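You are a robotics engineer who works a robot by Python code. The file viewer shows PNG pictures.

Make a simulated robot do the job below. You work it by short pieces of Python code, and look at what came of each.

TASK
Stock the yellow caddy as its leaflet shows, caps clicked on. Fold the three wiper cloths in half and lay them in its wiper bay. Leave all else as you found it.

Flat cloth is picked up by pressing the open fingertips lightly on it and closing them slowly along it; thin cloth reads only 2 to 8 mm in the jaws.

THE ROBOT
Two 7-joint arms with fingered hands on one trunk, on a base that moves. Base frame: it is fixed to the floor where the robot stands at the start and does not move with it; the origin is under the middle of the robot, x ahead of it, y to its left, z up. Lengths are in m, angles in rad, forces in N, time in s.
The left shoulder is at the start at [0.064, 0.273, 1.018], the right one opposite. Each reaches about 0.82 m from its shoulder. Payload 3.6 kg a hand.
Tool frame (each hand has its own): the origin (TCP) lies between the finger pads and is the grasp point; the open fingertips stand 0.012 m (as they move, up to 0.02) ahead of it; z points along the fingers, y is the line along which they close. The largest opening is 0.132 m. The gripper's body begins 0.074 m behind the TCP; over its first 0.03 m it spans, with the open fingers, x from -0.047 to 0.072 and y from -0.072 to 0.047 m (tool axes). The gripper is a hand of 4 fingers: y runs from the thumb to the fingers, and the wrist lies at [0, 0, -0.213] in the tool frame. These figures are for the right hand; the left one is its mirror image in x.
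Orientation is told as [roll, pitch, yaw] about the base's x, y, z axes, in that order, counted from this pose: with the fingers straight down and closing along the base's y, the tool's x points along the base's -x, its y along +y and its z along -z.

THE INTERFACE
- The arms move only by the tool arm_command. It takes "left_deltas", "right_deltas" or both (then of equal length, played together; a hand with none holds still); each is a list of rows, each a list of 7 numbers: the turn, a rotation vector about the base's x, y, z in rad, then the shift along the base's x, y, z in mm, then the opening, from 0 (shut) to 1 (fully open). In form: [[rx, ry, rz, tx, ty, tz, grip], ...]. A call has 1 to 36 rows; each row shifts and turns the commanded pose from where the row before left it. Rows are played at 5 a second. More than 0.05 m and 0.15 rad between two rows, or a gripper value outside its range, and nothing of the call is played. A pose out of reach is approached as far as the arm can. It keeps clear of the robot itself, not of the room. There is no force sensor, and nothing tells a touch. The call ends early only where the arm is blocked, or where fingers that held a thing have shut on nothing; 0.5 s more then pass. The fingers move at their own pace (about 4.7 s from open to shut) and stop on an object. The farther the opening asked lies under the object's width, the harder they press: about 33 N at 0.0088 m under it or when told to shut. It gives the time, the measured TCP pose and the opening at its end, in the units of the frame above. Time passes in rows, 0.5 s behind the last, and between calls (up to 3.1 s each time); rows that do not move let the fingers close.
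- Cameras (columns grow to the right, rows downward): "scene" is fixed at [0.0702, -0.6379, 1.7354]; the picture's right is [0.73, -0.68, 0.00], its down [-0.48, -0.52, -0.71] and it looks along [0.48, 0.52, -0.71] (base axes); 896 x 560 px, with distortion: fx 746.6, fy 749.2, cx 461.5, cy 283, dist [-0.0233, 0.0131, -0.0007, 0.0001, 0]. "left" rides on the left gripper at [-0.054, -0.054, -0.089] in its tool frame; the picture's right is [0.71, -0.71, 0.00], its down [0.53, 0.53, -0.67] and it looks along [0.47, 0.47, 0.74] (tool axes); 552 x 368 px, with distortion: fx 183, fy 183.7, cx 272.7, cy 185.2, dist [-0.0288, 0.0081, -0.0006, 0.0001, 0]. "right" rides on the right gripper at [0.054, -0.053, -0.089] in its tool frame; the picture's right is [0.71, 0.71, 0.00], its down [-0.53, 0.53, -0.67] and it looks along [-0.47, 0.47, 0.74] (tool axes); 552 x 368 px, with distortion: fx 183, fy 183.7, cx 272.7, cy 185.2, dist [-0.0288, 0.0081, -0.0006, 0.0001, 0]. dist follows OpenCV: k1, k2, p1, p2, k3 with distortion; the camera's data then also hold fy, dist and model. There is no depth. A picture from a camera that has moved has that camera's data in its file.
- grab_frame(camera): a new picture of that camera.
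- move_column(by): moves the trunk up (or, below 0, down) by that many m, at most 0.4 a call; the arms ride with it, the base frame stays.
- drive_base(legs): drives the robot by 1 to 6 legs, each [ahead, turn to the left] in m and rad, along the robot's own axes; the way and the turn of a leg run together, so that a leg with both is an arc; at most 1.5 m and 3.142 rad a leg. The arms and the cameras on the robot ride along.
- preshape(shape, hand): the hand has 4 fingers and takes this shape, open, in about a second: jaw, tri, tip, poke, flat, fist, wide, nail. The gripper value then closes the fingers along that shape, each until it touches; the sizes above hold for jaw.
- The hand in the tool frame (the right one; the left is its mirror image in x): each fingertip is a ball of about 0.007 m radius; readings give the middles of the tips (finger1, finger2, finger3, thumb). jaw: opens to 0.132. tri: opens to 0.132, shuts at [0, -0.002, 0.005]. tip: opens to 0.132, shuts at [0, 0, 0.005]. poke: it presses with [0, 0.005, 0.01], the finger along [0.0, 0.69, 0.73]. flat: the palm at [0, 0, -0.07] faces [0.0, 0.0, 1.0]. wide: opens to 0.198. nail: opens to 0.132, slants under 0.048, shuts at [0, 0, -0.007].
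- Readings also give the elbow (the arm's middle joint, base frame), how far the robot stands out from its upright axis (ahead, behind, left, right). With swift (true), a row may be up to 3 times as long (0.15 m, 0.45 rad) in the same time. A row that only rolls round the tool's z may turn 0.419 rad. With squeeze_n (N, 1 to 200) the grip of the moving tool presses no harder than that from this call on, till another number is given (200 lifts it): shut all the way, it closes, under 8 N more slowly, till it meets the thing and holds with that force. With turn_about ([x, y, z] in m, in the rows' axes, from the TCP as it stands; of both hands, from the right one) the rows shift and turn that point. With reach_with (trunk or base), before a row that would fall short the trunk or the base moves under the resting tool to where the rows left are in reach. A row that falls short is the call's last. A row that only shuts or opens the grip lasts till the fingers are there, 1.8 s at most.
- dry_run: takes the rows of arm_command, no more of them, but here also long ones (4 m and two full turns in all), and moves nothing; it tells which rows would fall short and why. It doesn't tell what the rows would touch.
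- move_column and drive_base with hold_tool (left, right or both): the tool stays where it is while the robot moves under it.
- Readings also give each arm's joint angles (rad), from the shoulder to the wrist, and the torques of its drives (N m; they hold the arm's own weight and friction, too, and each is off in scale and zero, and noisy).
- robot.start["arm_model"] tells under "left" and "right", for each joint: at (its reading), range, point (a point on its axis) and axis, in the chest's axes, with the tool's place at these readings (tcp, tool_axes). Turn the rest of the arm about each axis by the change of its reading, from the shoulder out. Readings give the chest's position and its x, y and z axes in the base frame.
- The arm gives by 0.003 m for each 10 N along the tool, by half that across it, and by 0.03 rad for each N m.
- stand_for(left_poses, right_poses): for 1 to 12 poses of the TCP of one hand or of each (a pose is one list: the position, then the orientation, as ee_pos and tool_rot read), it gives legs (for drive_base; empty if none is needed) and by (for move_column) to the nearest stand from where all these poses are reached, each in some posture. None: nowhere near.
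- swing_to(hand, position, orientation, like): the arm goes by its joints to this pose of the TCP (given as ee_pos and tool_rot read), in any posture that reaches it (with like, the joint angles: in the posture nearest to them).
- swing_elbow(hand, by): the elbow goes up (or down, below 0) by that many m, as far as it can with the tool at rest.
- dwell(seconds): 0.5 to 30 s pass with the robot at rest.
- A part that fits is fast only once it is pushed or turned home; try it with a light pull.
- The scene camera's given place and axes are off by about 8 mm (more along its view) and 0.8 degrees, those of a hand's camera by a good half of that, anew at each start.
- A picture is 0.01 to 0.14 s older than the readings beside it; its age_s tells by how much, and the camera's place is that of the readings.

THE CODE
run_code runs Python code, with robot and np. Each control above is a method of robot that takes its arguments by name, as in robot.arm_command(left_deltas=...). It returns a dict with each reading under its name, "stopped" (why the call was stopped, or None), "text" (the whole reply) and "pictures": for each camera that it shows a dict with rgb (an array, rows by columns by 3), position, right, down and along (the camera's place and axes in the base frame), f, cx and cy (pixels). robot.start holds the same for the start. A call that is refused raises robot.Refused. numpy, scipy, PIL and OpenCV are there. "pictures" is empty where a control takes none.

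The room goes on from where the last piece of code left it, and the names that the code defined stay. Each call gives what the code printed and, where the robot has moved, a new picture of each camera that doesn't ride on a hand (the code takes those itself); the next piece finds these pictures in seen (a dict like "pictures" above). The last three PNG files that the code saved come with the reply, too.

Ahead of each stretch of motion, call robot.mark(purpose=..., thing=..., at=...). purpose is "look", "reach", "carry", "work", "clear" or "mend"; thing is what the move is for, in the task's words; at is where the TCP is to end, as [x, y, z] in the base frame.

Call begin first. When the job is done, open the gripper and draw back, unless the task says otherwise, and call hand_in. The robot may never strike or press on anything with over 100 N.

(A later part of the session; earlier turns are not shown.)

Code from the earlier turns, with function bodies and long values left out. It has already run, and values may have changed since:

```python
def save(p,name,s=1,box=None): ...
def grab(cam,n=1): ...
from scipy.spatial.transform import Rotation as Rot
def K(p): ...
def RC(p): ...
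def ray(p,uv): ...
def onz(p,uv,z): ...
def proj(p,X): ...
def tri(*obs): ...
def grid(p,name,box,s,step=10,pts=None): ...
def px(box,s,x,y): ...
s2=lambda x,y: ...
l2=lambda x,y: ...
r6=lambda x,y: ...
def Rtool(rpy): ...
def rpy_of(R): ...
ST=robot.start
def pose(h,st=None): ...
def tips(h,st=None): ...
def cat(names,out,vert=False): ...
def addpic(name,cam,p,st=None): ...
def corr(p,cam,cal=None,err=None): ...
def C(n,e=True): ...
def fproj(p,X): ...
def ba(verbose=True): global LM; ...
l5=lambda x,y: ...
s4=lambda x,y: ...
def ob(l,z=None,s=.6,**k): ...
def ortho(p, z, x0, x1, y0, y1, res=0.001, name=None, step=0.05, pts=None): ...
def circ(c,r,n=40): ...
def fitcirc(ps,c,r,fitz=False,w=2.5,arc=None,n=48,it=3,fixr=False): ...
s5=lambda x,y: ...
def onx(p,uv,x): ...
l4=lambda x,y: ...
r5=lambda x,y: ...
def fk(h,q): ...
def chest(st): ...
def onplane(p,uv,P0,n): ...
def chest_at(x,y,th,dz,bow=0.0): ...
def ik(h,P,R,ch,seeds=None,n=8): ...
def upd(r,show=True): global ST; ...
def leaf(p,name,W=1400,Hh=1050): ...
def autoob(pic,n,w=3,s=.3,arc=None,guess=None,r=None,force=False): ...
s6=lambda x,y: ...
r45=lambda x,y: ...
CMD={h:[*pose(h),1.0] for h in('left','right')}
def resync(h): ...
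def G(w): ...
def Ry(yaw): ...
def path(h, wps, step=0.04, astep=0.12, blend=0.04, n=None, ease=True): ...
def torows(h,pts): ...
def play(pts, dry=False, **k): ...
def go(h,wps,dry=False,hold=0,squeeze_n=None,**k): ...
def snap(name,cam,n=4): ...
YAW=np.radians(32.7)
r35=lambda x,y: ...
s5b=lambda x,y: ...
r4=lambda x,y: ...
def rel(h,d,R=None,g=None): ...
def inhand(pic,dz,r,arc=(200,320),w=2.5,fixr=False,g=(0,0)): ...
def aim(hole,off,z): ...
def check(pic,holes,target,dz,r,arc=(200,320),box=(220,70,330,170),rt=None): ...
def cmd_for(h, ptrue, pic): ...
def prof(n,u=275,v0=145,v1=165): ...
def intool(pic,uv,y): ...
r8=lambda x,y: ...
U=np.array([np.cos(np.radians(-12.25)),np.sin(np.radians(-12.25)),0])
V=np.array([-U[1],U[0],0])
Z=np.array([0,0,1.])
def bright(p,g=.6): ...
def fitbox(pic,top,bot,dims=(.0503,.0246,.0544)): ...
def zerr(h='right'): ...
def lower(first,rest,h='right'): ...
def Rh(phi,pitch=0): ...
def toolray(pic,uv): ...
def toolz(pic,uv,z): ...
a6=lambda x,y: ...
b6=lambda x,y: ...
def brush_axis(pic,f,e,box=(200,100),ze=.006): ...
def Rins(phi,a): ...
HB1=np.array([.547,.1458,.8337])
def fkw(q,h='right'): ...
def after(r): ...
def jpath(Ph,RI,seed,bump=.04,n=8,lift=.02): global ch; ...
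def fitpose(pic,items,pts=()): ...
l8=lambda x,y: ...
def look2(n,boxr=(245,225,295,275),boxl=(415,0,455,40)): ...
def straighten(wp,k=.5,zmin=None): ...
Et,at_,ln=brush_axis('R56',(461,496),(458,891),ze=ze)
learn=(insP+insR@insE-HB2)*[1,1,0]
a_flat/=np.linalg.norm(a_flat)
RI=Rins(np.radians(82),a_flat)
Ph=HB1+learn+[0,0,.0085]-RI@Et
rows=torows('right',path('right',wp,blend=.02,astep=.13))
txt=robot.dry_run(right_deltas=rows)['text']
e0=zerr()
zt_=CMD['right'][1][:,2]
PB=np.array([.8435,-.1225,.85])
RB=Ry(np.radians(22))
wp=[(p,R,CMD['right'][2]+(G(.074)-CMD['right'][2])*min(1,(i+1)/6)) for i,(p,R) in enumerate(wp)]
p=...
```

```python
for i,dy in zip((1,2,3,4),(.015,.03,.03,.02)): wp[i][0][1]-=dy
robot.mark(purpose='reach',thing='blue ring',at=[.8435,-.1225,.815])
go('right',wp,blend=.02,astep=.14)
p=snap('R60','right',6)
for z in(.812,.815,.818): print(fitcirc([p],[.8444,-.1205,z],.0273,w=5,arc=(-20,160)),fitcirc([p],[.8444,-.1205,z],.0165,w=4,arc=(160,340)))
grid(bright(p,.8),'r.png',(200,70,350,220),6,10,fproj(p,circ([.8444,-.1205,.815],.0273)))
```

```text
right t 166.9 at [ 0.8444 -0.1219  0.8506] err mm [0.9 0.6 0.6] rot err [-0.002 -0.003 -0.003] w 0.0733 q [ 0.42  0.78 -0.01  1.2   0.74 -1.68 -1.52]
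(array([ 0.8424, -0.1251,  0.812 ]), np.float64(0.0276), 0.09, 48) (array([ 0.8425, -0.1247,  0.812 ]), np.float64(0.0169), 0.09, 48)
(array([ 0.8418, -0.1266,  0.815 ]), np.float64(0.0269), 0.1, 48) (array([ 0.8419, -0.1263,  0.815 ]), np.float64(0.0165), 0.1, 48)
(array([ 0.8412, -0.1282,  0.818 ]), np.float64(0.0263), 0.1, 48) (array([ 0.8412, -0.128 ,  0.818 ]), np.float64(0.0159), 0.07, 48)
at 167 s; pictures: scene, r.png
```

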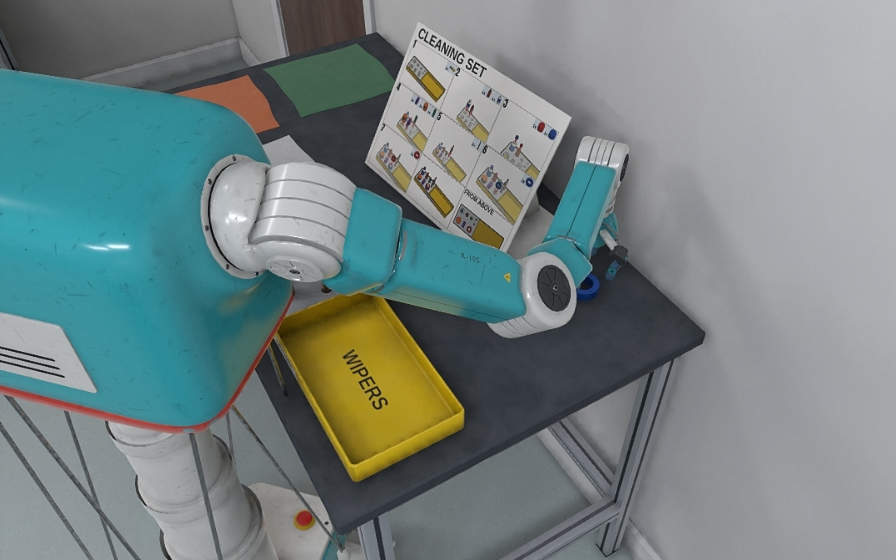

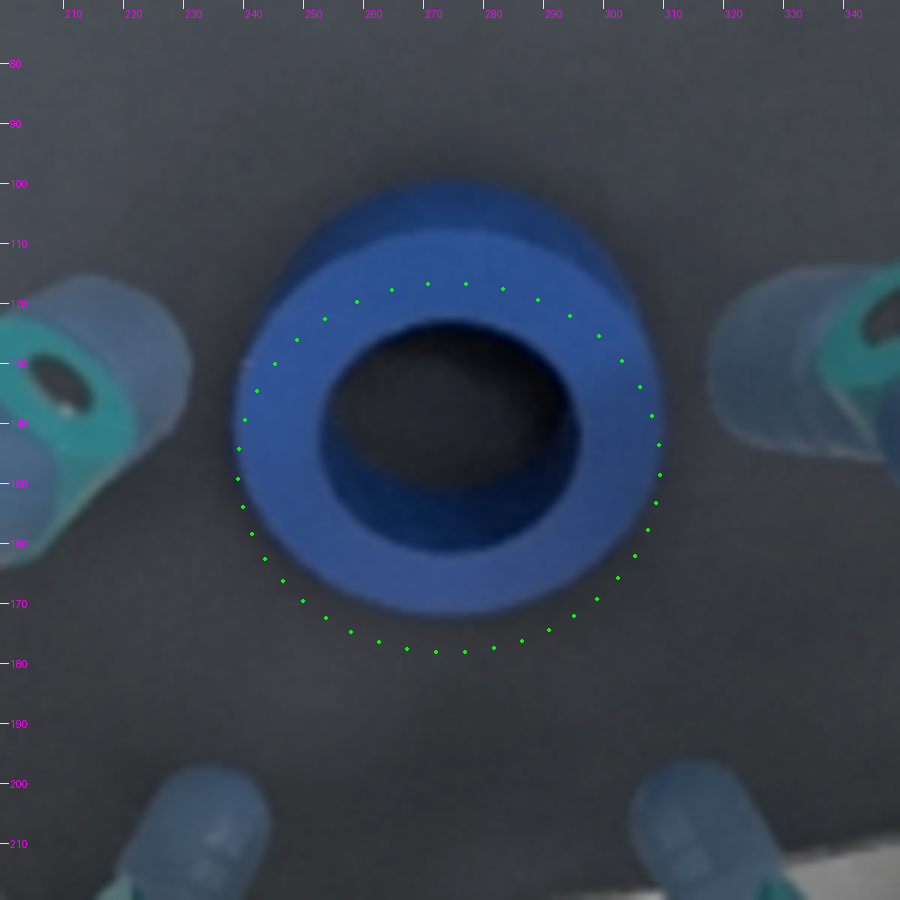

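```python
e=pose('right')[0]-CMD['right'][0]
t=np.array([.842-.0007,-.126-.0019,.8128])-e
go('right',[(t+[0,0,.018],),(t,None,G(.068))],step=.015,blend=.005)
go('right',[(None,None,0)],n=1,squeeze_n=14)
print(ST['right_fingertips'],ST['right_elbow'],ST['right_joint torques'])
p=snap('R61','right',6)
for dz in(0,.0012,.003): inhand('R61',dz,.0165,arc=(0,360),g=(.001,.003),w=3);inhand('R61',dz,.0273,arc=(30,110),g=(.001,.003),w=3)
grid(bright(p,.8),'r.png',(200,100,350,240),6,10)
for pic in('R34','R45','R43'):
    print(pic,fitcirc([C(pic,False)],[.4495,.195,.874],.0125,w=2.5))
```

```text
right t 168.1 at [ 0.8407 -0.1279  0.8124] err mm [0.3 0.6 0.2] rot err [-0.002 -0.003 -0.002] w 0.0675 q [ 0.4   0.75 -0.03  1.12  0.72 -1.59 -1.56]
right t 169.7 at [ 0.8407 -0.1283  0.8128] err mm [0.3 0.2 0.6] rot err [-0.002 -0.003 -0.003] w 0.0486 q [ 0.4   0.75 -0.03  1.13  0.72 -1.59 -1.56]
[[0.0303, -0.0004, 0.0043], [0.0, 0.0309, 0.0055], [-0.0299, 0.0005, 0.0048], [0.0004, -0.0294, 0.0054]] [0.5659, -0.2211, 1.0438] [9.87, 9.69, 3.75, 3.22, 0.08, -0.02, 0.0]
inhand 0 [1. 4. 0.] 0.0168 0.1 48
inhand 0 [0.7 2.7 0. ] 0.0285 0.1 48
inhand 0.0012 [0.6 3.1 1.2] 0.0166 0.1 48
inhand 0.0012 [0.2 1.7 1.2] 0.0282 0.1 48
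inhand 0.003 [0.  1.6 3. ] 0.0162 0.1 48
inhand 0.003 [-0.3  0.3  3. ] 0.0275 0.1 48
R34 (array([0.4499, 0.195 , 0.874 ]), np.float64(0.0125), 0.1, 42)
R45 (array([0.4502, 0.1949, 0.874 ]), np.float64(0.0126), 0.12, 48)
R43 (array([0.4505, 0.1947, 0.874 ]), np.float64(0.0126), 0.11, 48)
at 170 s; pictures: scene, r.png
```

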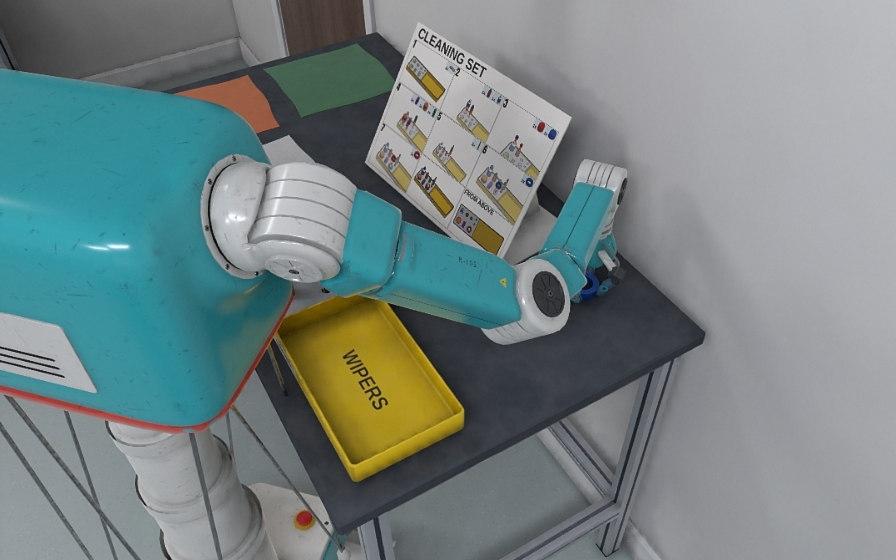

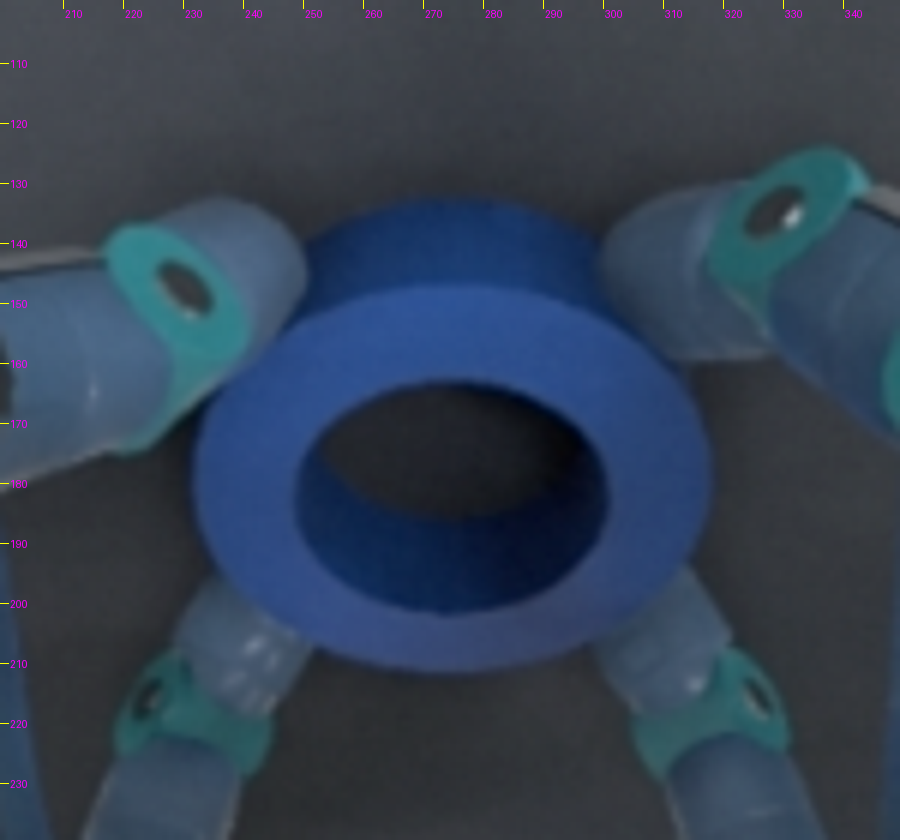

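```python
PEG=np.array([.4502,.1949,.874]);off=np.array([.0006,.0031,.0012])
t=np.array([PEG[0]-off[0],PEG[1]-off[1],.874+.0148+.007])
wp=[rel('right',(0,0,.06)),((.70,-.02,.955),),((.56,.10,.968),),((t[0],t[1],.968),),(t,)]
txt=robot.dry_run(right_deltas=torows('right',path('right',wp,blend=.025)))['text'];print(txt);assert txt.startswith('every')
robot.mark(purpose='carry',thing='blue ring',at=[t[0],t[1],.851])
go('right',wp,blend=.025);print(ST['right_elbow'])
p=snap('R62','right',8);grid(bright(p,.8),'r.png',(200,100,350,240),7,10,fproj(p,np.r_[circ(PEG,.0125,20),circ(PEG*[1,1,0]+[0,0,.8337],.0148,20)]))
l=snap('L62','left',6);save(bright(l,.8),'l.png',8,(350,0,490,110))
```

```text
every row is in reach
right fingertips at the last pose, as now bent (base frame): [[0.422, 0.181, 0.893], [0.438, 0.221, 0.892], [0.478, 0.204, 0.892], [0.461, 0.165, 0.892]]
right t 173.8 at [0.4501 0.1918 0.8967] err mm [0.5 0.  0.9] rot err [-0.003  0.003 -0.005] w 0.0486 q [ 1.02  0.51 -1.34  2.11  1.09 -1.62  0.35]
[0.6232, -0.0399, 1.109]
at 174 s; pictures: scene, r.png, l.png
```

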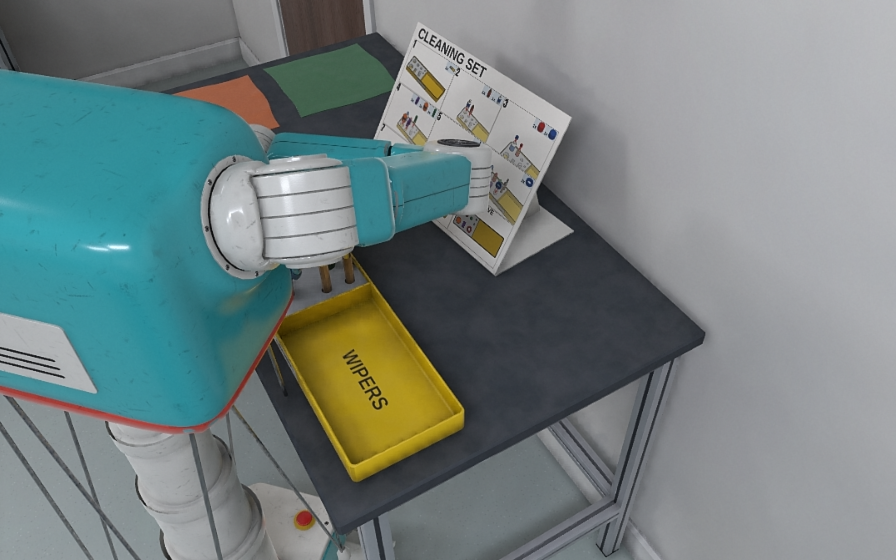

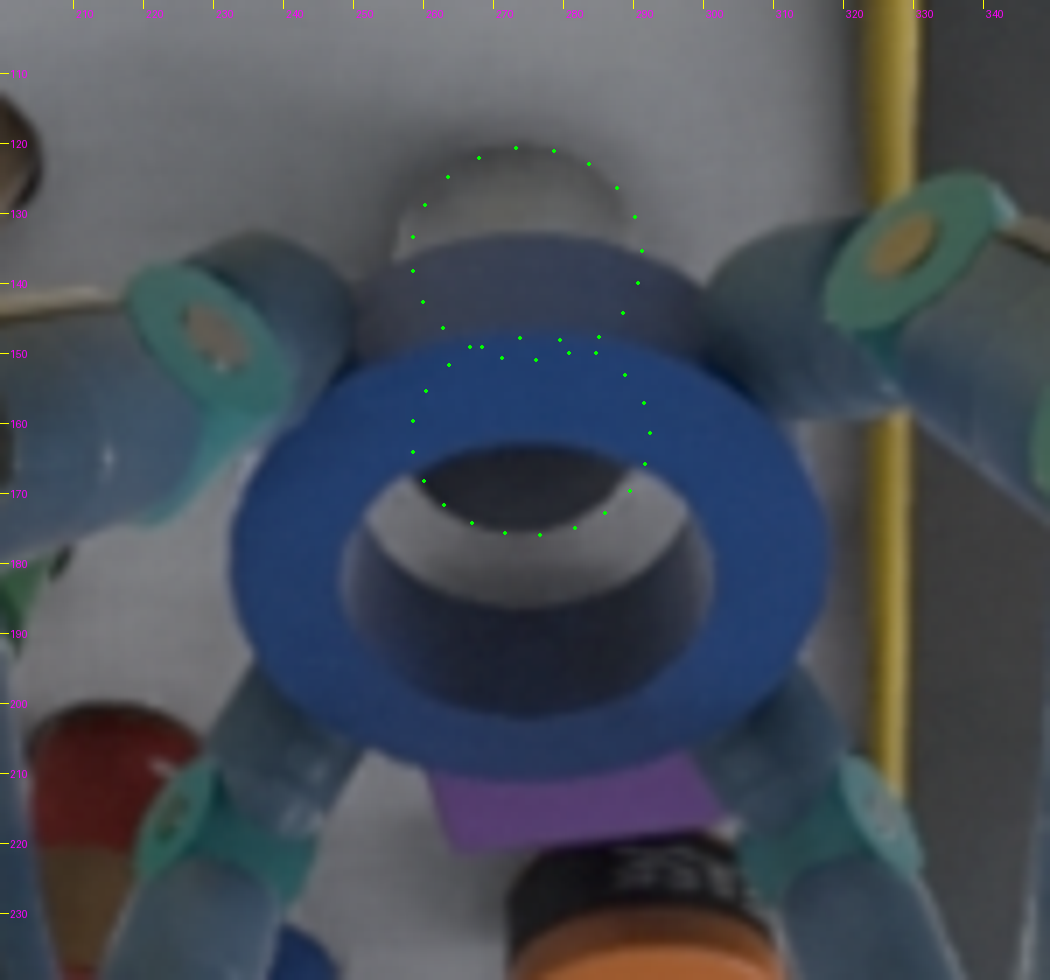

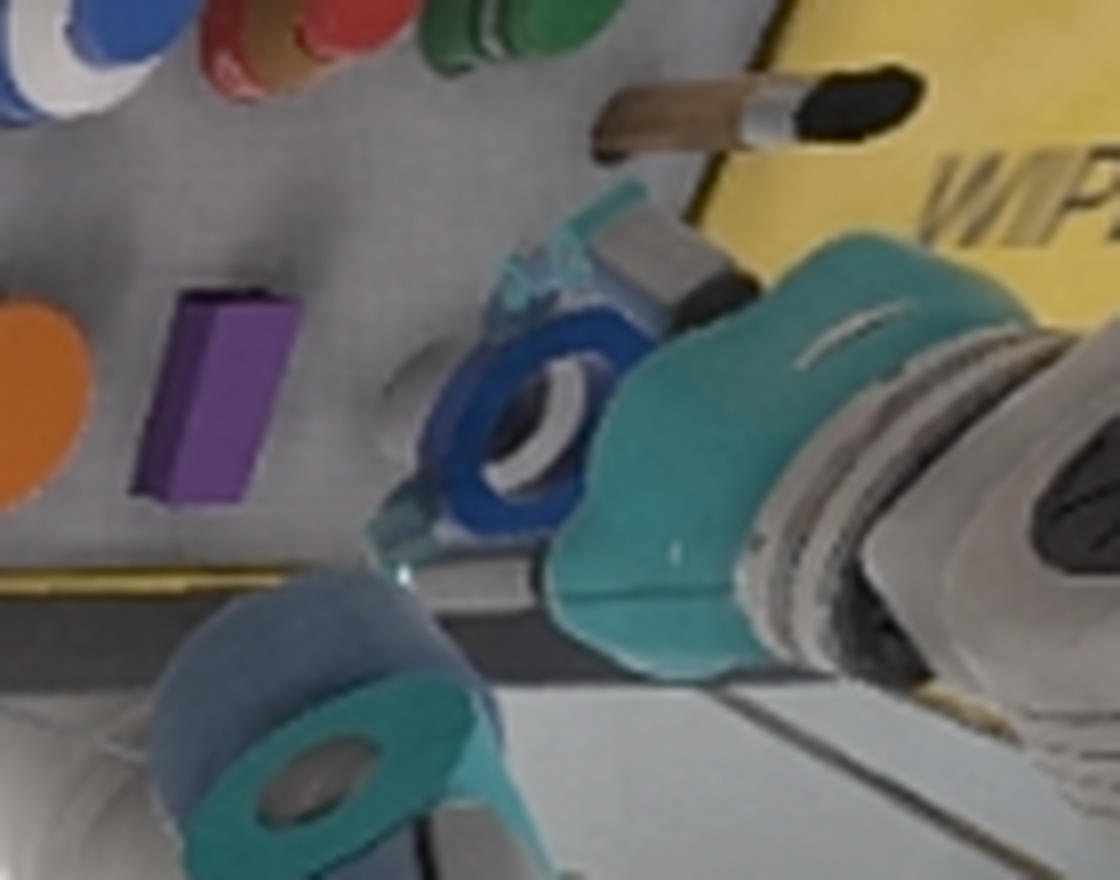

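```python
go('right',[rel('right',(.0006,-.0005,-.004))],n=1)
ok=lower(.012,.030)
print(ST['right_joint torques'],ST['right_fingertips'])
p=snap('R63','right',6);save(bright(p,.8),'r.png',4,(130,40,420,280))
```

```text
right t 174.5 at [0.4503 0.1915 0.8936] err mm [0.1 0.2 1.8] rot err [-0.003  0.003 -0.005] w 0.0486 q [ 1.02  0.51 -1.34  2.1   1.08 -1.62  0.35]
right t 175.4 at [0.4505 0.1918 0.8813] err mm [0.3 0.5 1.5] rot err [-0.003  0.002 -0.003] w 0.0483 q [ 1.    0.5  -1.36  2.08  1.05 -1.6   0.33]
right t 176.9 at [0.4502 0.1913 0.8509] err mm [0.  0.  1.1] rot err [-0.003  0.002 -0.003] w 0.0483 q [ 0.96  0.49 -1.41  2.02  0.99 -1.55  0.3 ]
[10.25, 2.18, 4.9, 2.09, 0.06, 0.05, -0.02] [[0.0303, -0.0004, 0.0043], [0.0, 0.0309, 0.0055], [-0.0299, 0.0005, 0.0048], [0.0004, -0.0294, 0.0054]]
at 177 s; pictures: scene, r.png
```

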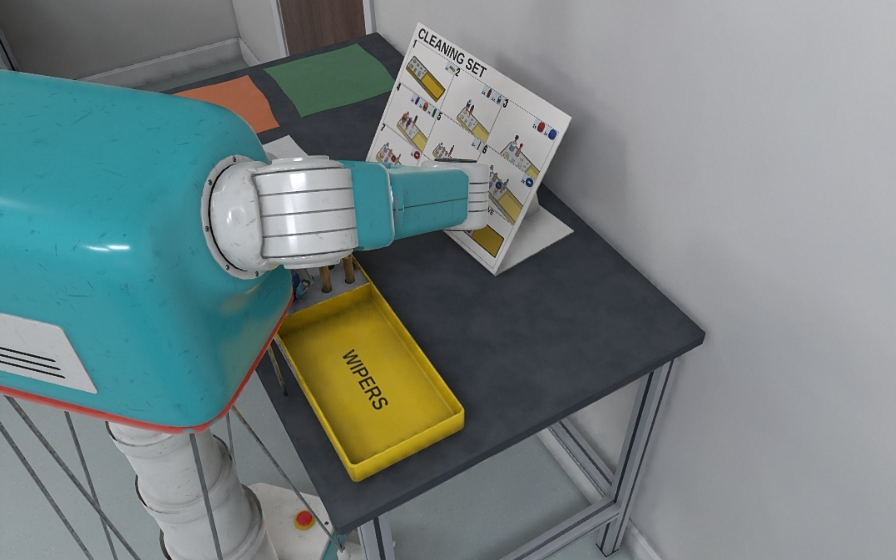

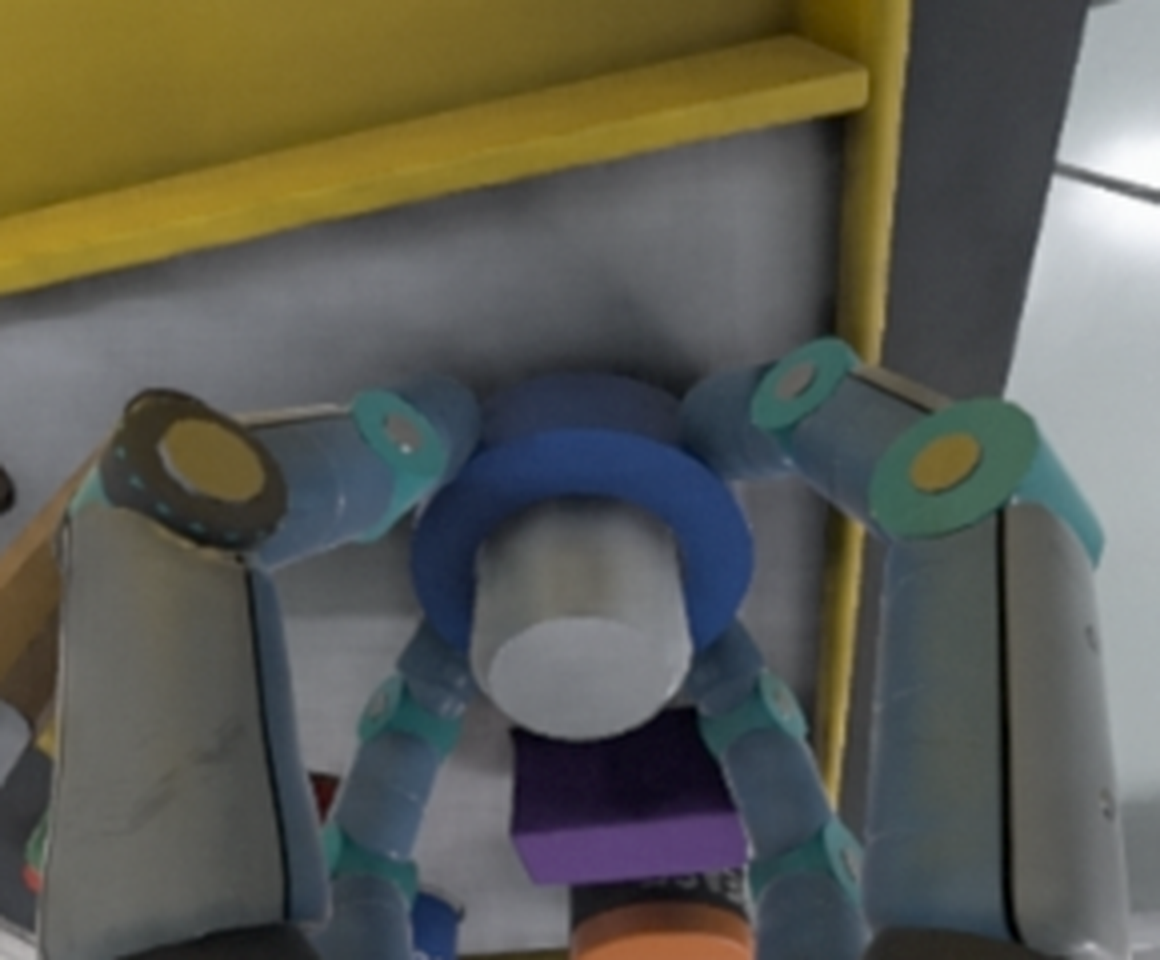

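```python
robot.mark(purpose='clear',thing='blue ring',at=[.45,.191,.95])
go('right',[(None,None,G(.061))],n=1)
wp=[rel('right',(0,0,.105)),((.58,.25,.955),None,G(.072)),((.687,.297,.94),),((.687,.297,.85),)]
txt=robot.dry_run(right_deltas=torows('right',path('right',wp,blend=.025)))['text'];print(txt);assert txt.startswith('every')
robot.mark(purpose='reach',thing='red ring',at=[.687,.297,.813])
go('right',wp,blend=.025);print(ST['right_elbow'])
p=snap('R64','right',6)
for z in(.812,.815,.818): print(fitcirc([p],[.6877,.2997,z],.0165,w=4))
save(bright(p,.8),'r.png',2)
```

```text
right t 178.0 at [0.4505 0.1913 0.8511] err mm [0.3 0.  1.3] rot err [-0.003  0.002 -0.003] w 0.0602 q [ 0.96  0.49 -1.41  2.02  0.99 -1.55  0.3 ]
every row is in reach
right fingertips at the last pose, as now bent (base frame): [[0.653, 0.284, 0.846], [0.674, 0.332, 0.846], [0.722, 0.311, 0.846], [0.701, 0.263, 0.846]]
right t 181.0 at [0.6879 0.2967 0.8511] err mm [ 0.9 -0.3  1.1] rot err [-0.004  0.004  0.   ] w 0.0714 q [ 1.15  0.33 -1.2   0.96  1.22 -1.38 -0.57]
[0.6079, 0.0271, 1.1319]
(array([0.688 , 0.2956, 0.812 ]), np.float64(0.0166), 0.1, 48)
(array([0.6874, 0.294 , 0.815 ]), np.float64(0.0162), 0.1, 48)
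(array([0.6863, 0.2978, 0.818 ]), np.float64(0.0209), 1.16, 43)
at 181 s; pictures: scene, r.png
```

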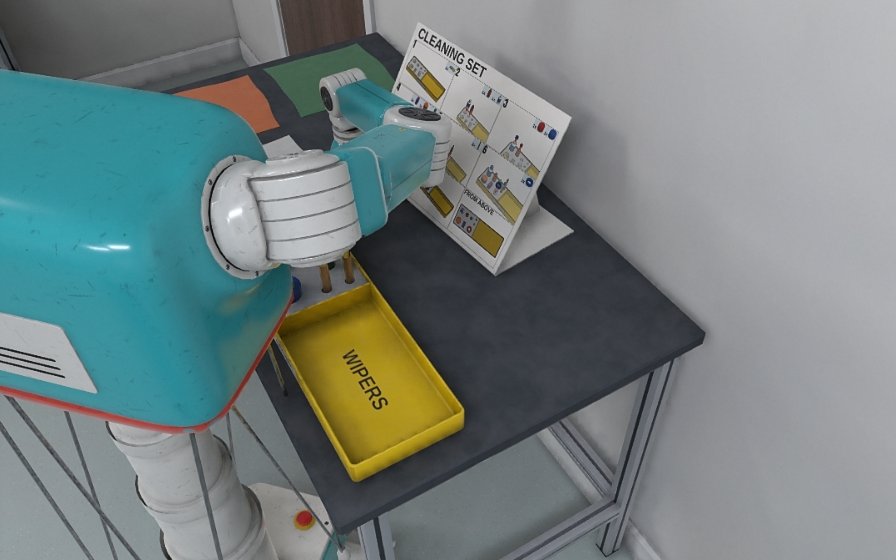

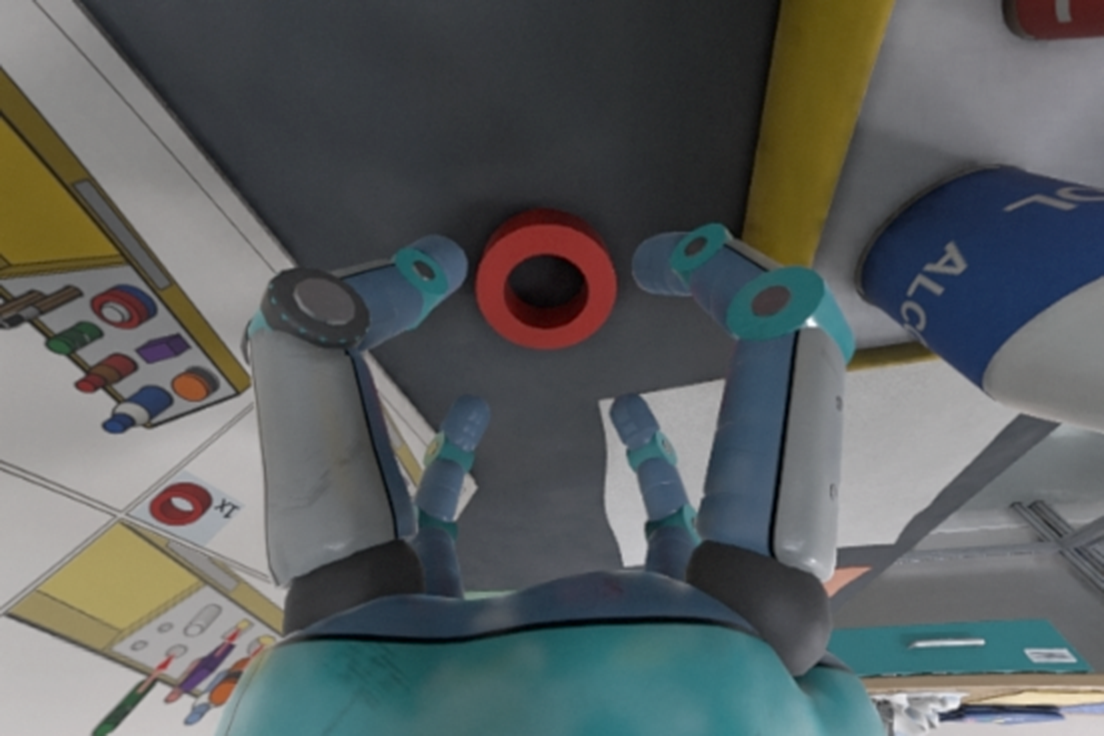

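```python
e=pose('right')[0]-CMD['right'][0]
t=np.array([.688-.0007,.2956-.002,.811])-e
go('right',[(t+[0,0,.018],),(t,None,G(.066))],step=.015,blend=.005)
go('right',[(None,None,0)],n=1,squeeze_n=14)
print(ST['right_fingertips'])
p=snap('R65','right',6)
off2=inhand('R65',.0012,.0165,arc=(0,360),g=(.001,.003),w=3)
assert np.abs(off2-off).max()<.003
t=np.array([.4502,.1913,.893])+(off-off2)*[1,1,0]
wp=[rel('right',(0,0,.135)),((.58,.25,.958),),((t[0],t[1],.96),),(t,)]
robot.mark(purpose='carry',thing='red ring',at=[t[0],t[1],.866])
go('right',wp,blend=.025)
p=snap('R66','right',8);grid(bright(p,.8),'r.png',(200,100,350,240),7,10,fproj(p,circ(PEG+[.0006,-.0005,0],.0125,20)))
```

```text
right t 182.2 at [0.687  0.2941 0.8115] err mm [0.6 0.2 1.6] rot err [-0.004  0.004  0.   ] w 0.0646 q [ 1.12  0.27 -1.24  0.84  1.23 -1.29 -0.63]
right t 183.4 at [0.6869 0.294  0.8111] err mm [0.5 0.1 1.2] rot err [-0.004  0.004 -0.002] w 0.0477 q [ 1.12  0.27 -1.24  0.84  1.23 -1.29 -0.62]
[[0.0298, -0.0002, 0.0049], [-0.0009, 0.032, 0.0049], [-0.0293, -0.0001, 0.0047], [0.0003, -0.0293, 0.0055]]
inhand 0.0012 [-0.   3.5  1.2] 0.0166 0.11 48
right t 186.6 at [0.451  0.1916 0.8941] err mm [0.2 0.7 1.1] rot err [ 0.001  0.    -0.003] w 0.0474 q [ 1.01  0.51 -1.34  2.1   1.07 -1.62  0.34]
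at 187 s; pictures: scene, r.png
```

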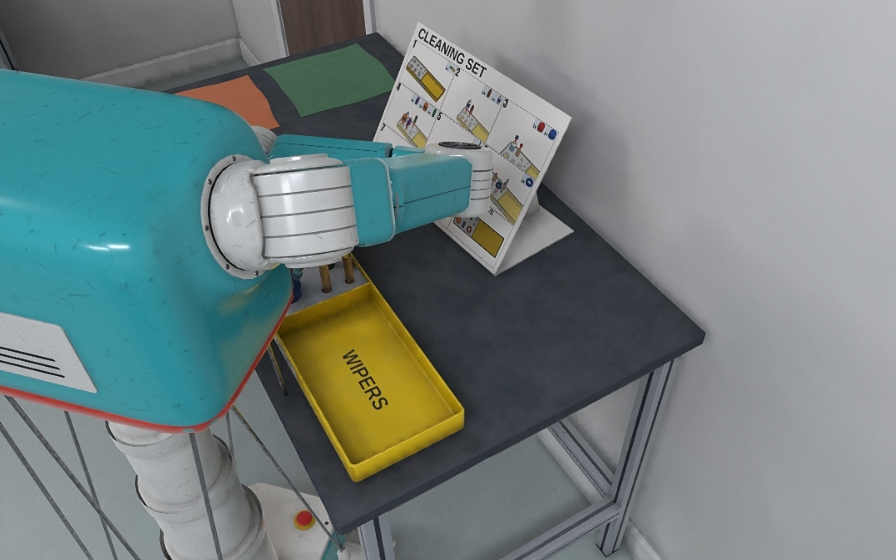

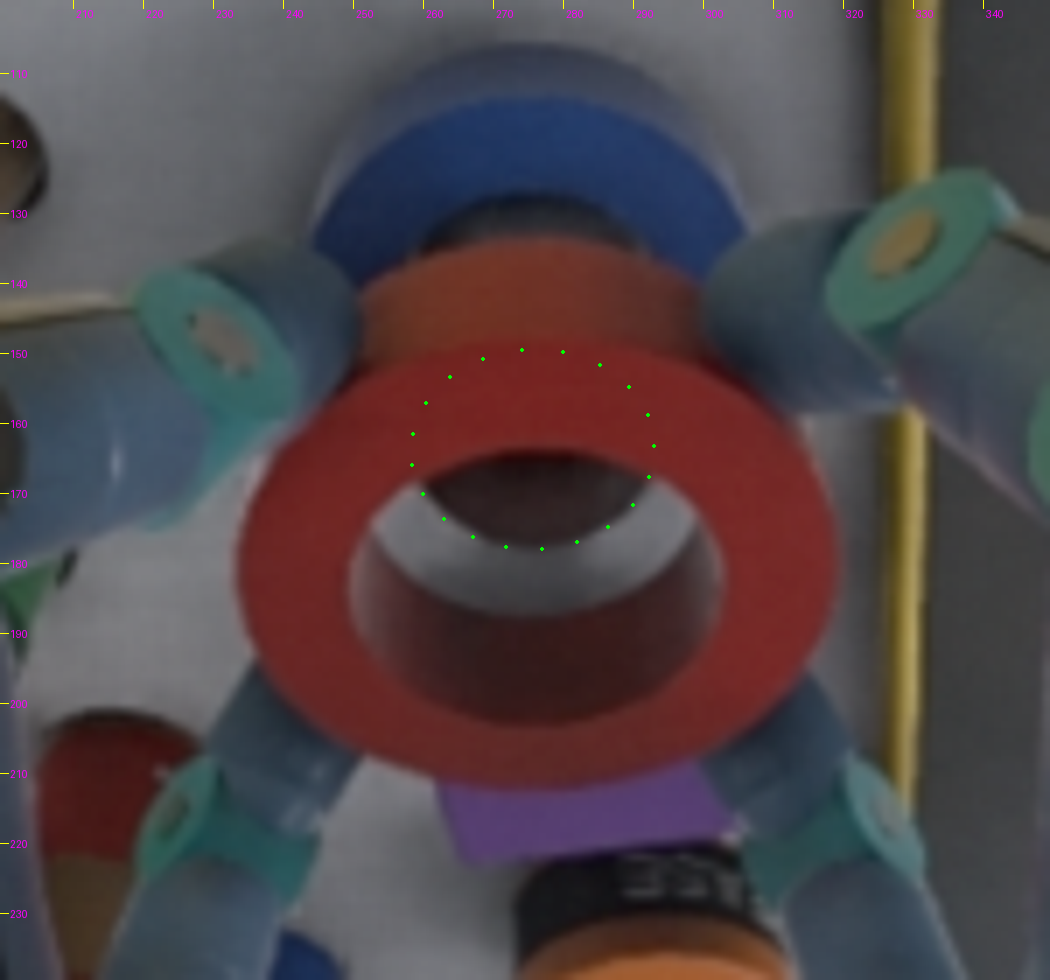

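```python
ok=lower(.012,.016);assert ok
robot.mark(purpose='clear',thing='red ring',at=[.45,.191,.97])
go('right',[(None,None,G(.061))],n=1)
go('right',[rel('right',(0,0,.105))],step=.03)
p=snap('R67','right',6);save(bright(p,.8),'r.png',2.5)
ortho(C('S1'),.8,0.38,1.16,0.33,1.05,0.0007,'s.png',0.05)
ortho(C('L1'),.8,0.38,1.16,0.33,1.05,0.0007,'l.png',0.05)
```

```text
right t 187.5 at [0.4516 0.191  0.8821] err mm [0.8 0.1 1.1] rot err [ 0.001  0.    -0.002] w 0.0474 q [ 1.    0.51 -1.35  2.08  1.04 -1.6   0.33]
right t 188.7 at [0.4511 0.1918 0.8666] err mm [0.3 0.9 1.6] rot err [ 0.001  0.    -0.002] w 0.0474 q [ 0.97  0.5  -1.38  2.05  1.01 -1.58  0.31]
right t 189.8 at [0.4512 0.1912 0.8668] err mm [0.4 0.3 1.8] rot err [ 0.001  0.    -0.003] w 0.0598 q [ 0.97  0.5  -1.38  2.06  1.01 -1.58  0.31]
right t 191.4 at [0.4515 0.1906 0.9713] err mm [ 0.7 -0.3  1.3] rot err [-0.003 -0.003 -0.003] w 0.0602 q [ 1.17  0.54 -1.22  2.21  1.28 -1.71  0.43]
at 191 s; pictures: scene, r.png, s.png, l.png
```

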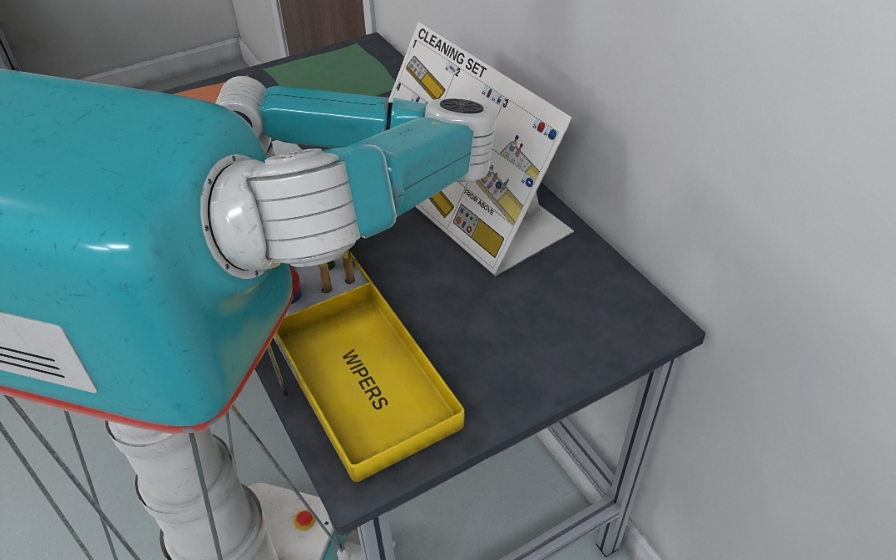

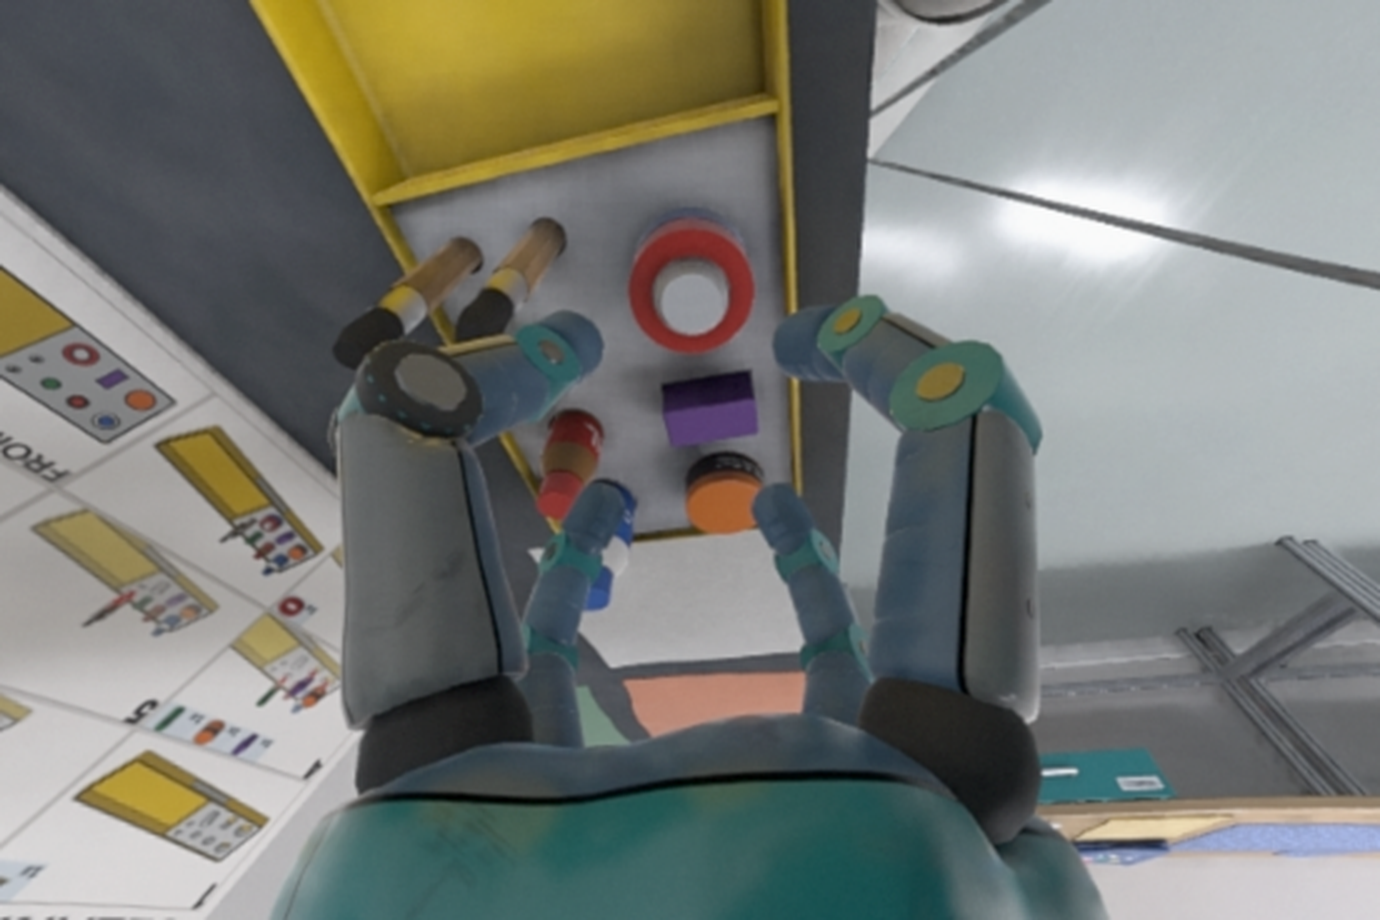

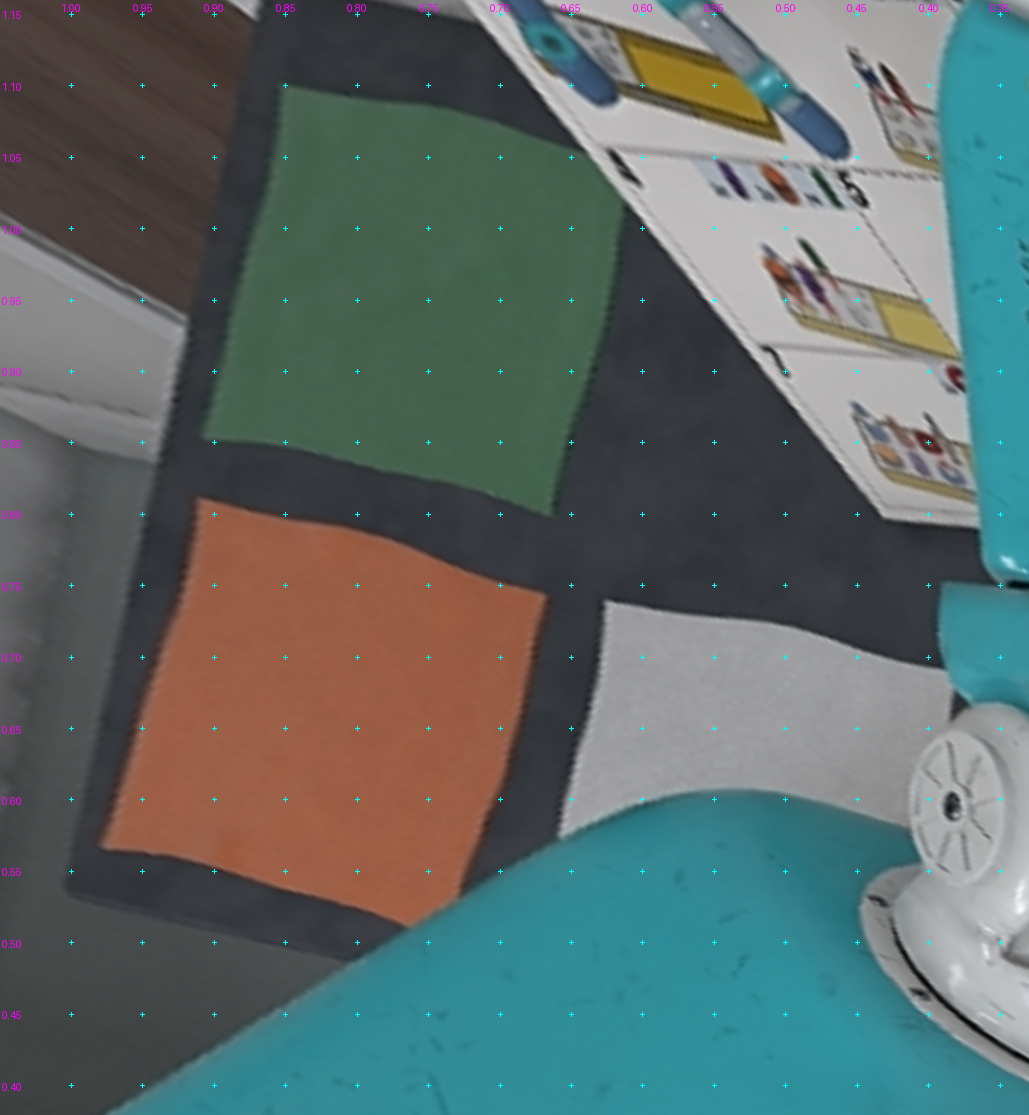

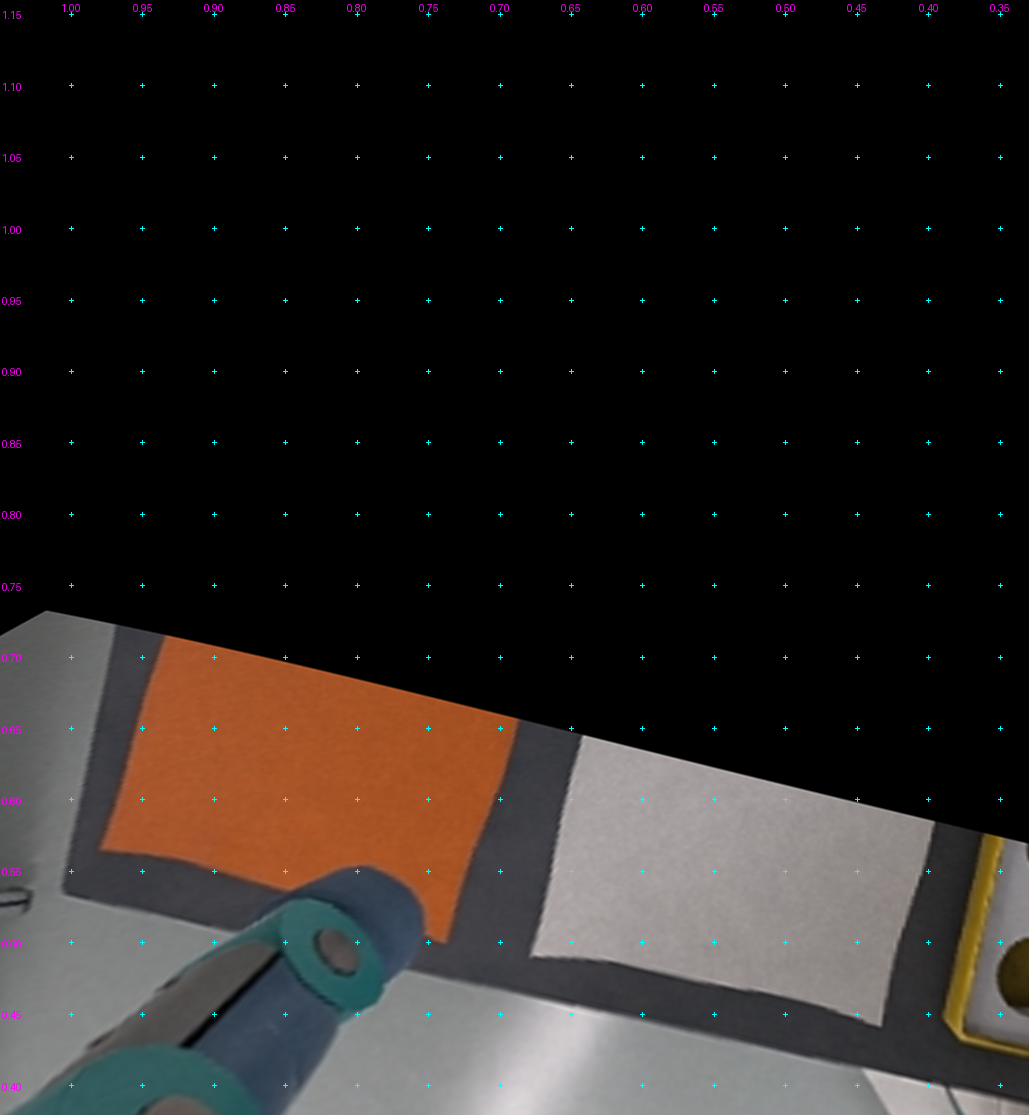

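```python
TH=np.radians(-12.25)
def W(u,v,z=0): return u*U+v*V+z*Z
def UV(p): return np.array([np.dot(p[:2],U[:2]),np.dot(p[:2],V[:2])]+list(p[2:3]))
print('foot',onz(C('L0'),l4(865,195),0),'leg',UV(onz(C('S0'),(228,335),0)),UV(onz(C('L1'),l2(178,213),0)),UV(onz(C('R0'),r5(125,215),0)))
print('base',UV(np.array(ST['robot x, y, heading'][:2])))
def emul(stand,poses,verbose=False):
    # stand=(u,v,heading rel. to u in deg, chest z); poses: list of (left uvz, right uvz)
    x,y,th=ST['robot x, y, heading'];b=W(*stand[:2]);dR=Rot.from_euler('z',th-(TH+np.radians(stand[2]))).as_matrix();dz=ST['chest position'][2]-stand[3]
    pts={'left':[],'right':[]}
    for pl,pr in poses:
        for h,q in(('left',pl),('right',pr)):
            if q is None: pts[h].append(pts[h][-1] if pts[h] else tuple(CMD[h]));continue
            pts[h].append((np.array([x,y,dz])+dR@(W(*q)-b),dR@Ry(YAW),.3))
    t=robot.dry_run(**{h+'_deltas':torows(h,pts[h]) for h in pts})['text']
    return [l for l in t.split('\n') if 'fingertips' not in l]
def margins(stand,q,h):
    th=np.radians(stand[2]);s=1 if h=='left' else -1
    sh=np.array([stand[0]+.033*np.cos(th)-s*.274*np.sin(th),stand[1]+.033*np.sin(th)+s*.274*np.cos(th),stand[3]+.031]);return round(np.linalg.norm(np.array(q)+[0,0,.213]-sh),3)
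bay=[((.5,.168,1.07),(.5,-.012,1.07)),((.555,.168,.93),(.555,-.012,.93)),((.393,.168,.825),(.393,-.012,.825))]
org=[((.49,1.03,.95),(.44,.85,.95)),((.47,1.054,.815),(.459,.834,.815))]
for v0 in(.42,.47,.51):
  for cz in(1.16,):
    for hd in(-25,-35):
        st=(.17,v0,hd,cz);print('bay',st,[(margins(st,a,'left'),margins(st,b,'right')) for a,b in bay],emul(st,bay))
    for hd in(30,40):
        st=(.17,v0,hd,cz);print('org',st,[(margins(st,a,'left'),margins(st,b,'right')) for a,b in org],emul(st,org))
```

```text
foot [-0.3969 -0.6723  0.    ] leg [ 0.3592  1.0414 -0.    ] [0.0628 1.9245 0.    ] [ 0.3836 -0.0987  0.    ]
base [0.148  0.1404]
bay (0.17, 0.42, -25, 1.16) [(np.float64(0.528), np.float64(0.459)), (np.float64(0.544), np.float64(0.503)), (np.float64(0.516), np.float64(0.384))] ["left hand would fall short: row 3 (row 3: the arm would meet the robot's body; short by 0.02 m and 0.0 rad; the last pose is in reach with the trunk moved by -0.3 m; with reach_with the robot looks for a place from which the rows are in reach)"]
bay (0.17, 0.42, -35, 1.16) [(np.float64(0.489), np.float64(0.506)), (np.float64(0.502), np.float64(0.551)), (np.float64(0.484), np.float64(0.429))] ['every row is in reach']
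org (0.17, 0.42, 30, 1.16) [(np.float64(0.558), np.float64(0.66)), (np.float64(0.581), np.float64(0.667))] ["right hand would fall short: row 1, 2 (row 1: the arm would meet the robot's body; short by 0.119 m and 0.14 rad; no clear posture reaches the last pose from here; with reach_with the robot looks for a place from which the rows are in reach)"]
org (0.17, 0.42, 40, 1.16) [(np.float64(0.605), np.float64(0.623)), (np.float64(0.626), np.float64(0.63))] ['left hand would fall short: row 2 (row 2: the arm is stretched; short by 0.058 m and 0.0 rad; the last pose is in reach with the trunk moved by -0.05 m; with reach_with the robot looks for a place from which the rows are in reach)', "right hand would fall short: row 1, 2 (row 1: the arm would meet the robot's body; short by 0.056 m and 0.052 rad; no clear posture reaches the last pose from here; it does with the base 0.1 m ahead and 0.0 to the left and the trunk moved by -0.15; it does with the tool turned by [0.524, -0.07, 0.0] rad about the base axes; with reach_with the robot looks for a place from which the rows are in reach)"]
bay (0.17, 0.47, -25, 1.16) [(np.float64(0.575), np.float64(0.479)), (np.float64(0.589), np.float64(0.522)), (np.float64(0.563), np.float64(0.409))] ["left hand would fall short: row 1, 2, 3 (row 1: the arm would meet the robot's body; short by 0.035 m and 0.122 rad; no clear posture reaches the last pose from here; it does with the tool turned by [-0.262, -0.052, 0.0] rad about the base axes; with reach_with the robot looks for a place from which the rows are in reach)"]
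bay (0.17, 0.47, -35, 1.16) [(np.float64(0.536), np.float64(0.526)), (np.float64(0.548), np.float64(0.57)), (np.float64(0.531), np.float64(0.453))] ['every row is in reach']
org (0.17, 0.47, 30, 1.16) [(np.float64(0.527), np.float64(0.61)), (np.float64(0.55), np.float64(0.62))] ["right hand would fall short: row 1, 2 (row 1: the arm would meet the robot's body; short by 0.068 m and 0.105 rad; no clear posture reaches the last pose from here; it does with the tool turned by [0.524, 0.017, 0.0] rad about the base axes; with reach_with the robot looks for a place from which the rows are in reach)"]
org (0.17, 0.47, 40, 1.16) [(np.float64(0.575), np.float64(0.573)), (np.float64(0.595), np.float64(0.583))] ["right hand would fall short: row 1 (row 1: the arm would meet the robot's body; short by 0.004 m and 0.0 rad; another posture of the arm reaches the last pose; with reach_with the robot looks for a place from which the rows are in reach)"]
bay (0.17, 0.51, -25, 1.16) [(np.float64(0.612), np.float64(0.499)), (np.float64(0.626), np.float64(0.54)), (np.float64(0.601), np.float64(0.432))] ["left hand would fall short: row 1, 2, 3 (row 1: the arm would meet the robot's body; short by 0.086 m and 0.279 rad; no clear posture reaches the last pose from here; it does with the tool turned by [-0.506, -0.105, 0.0] rad about the base axes; with reach_with the robot looks for a place from which the rows are in reach)"]
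bay (0.17, 0.51, -35, 1.16) [(np.float64(0.574), np.float64(0.546)), (np.float64(0.585), np.float64(0.588)), (np.float64(0.57), np.float64(0.475))] ["left hand would fall short: row 3 (row 3: the arm would meet the robot's body; short by 0.083 m and 0.0 rad; no clear posture reaches the last pose from here; it does with the base 0.1 m ahead and 0.0 to the left and the trunk moved by -0.3; it does with the tool turned by [-0.105, -0.244, 0.0] rad about the base axes; with reach_with the robot looks for a place from which the rows are in reach)"]
org (0.17, 0.51, 30, 1.16) [(np.float64(0.505), np.float64(0.571)), (np.float64(0.527), np.float64(0.582))] ["right hand would fall short: row 1, 2 (row 1: the arm would meet the robot's body; short by 0.028 m and 0.052 rad; the last pose is in reach with the trunk moved by -0.4 m; with reach_with the robot looks for a place from which the rows are in reach)"]
org (0.17, 0.51, 40, 1.16) [(np.float64(0.553), np.float64(0.534)), (np.float64(0.572), np.float64(0.545))] ['every row is in reach']
at 191 s; pictures: scene
```

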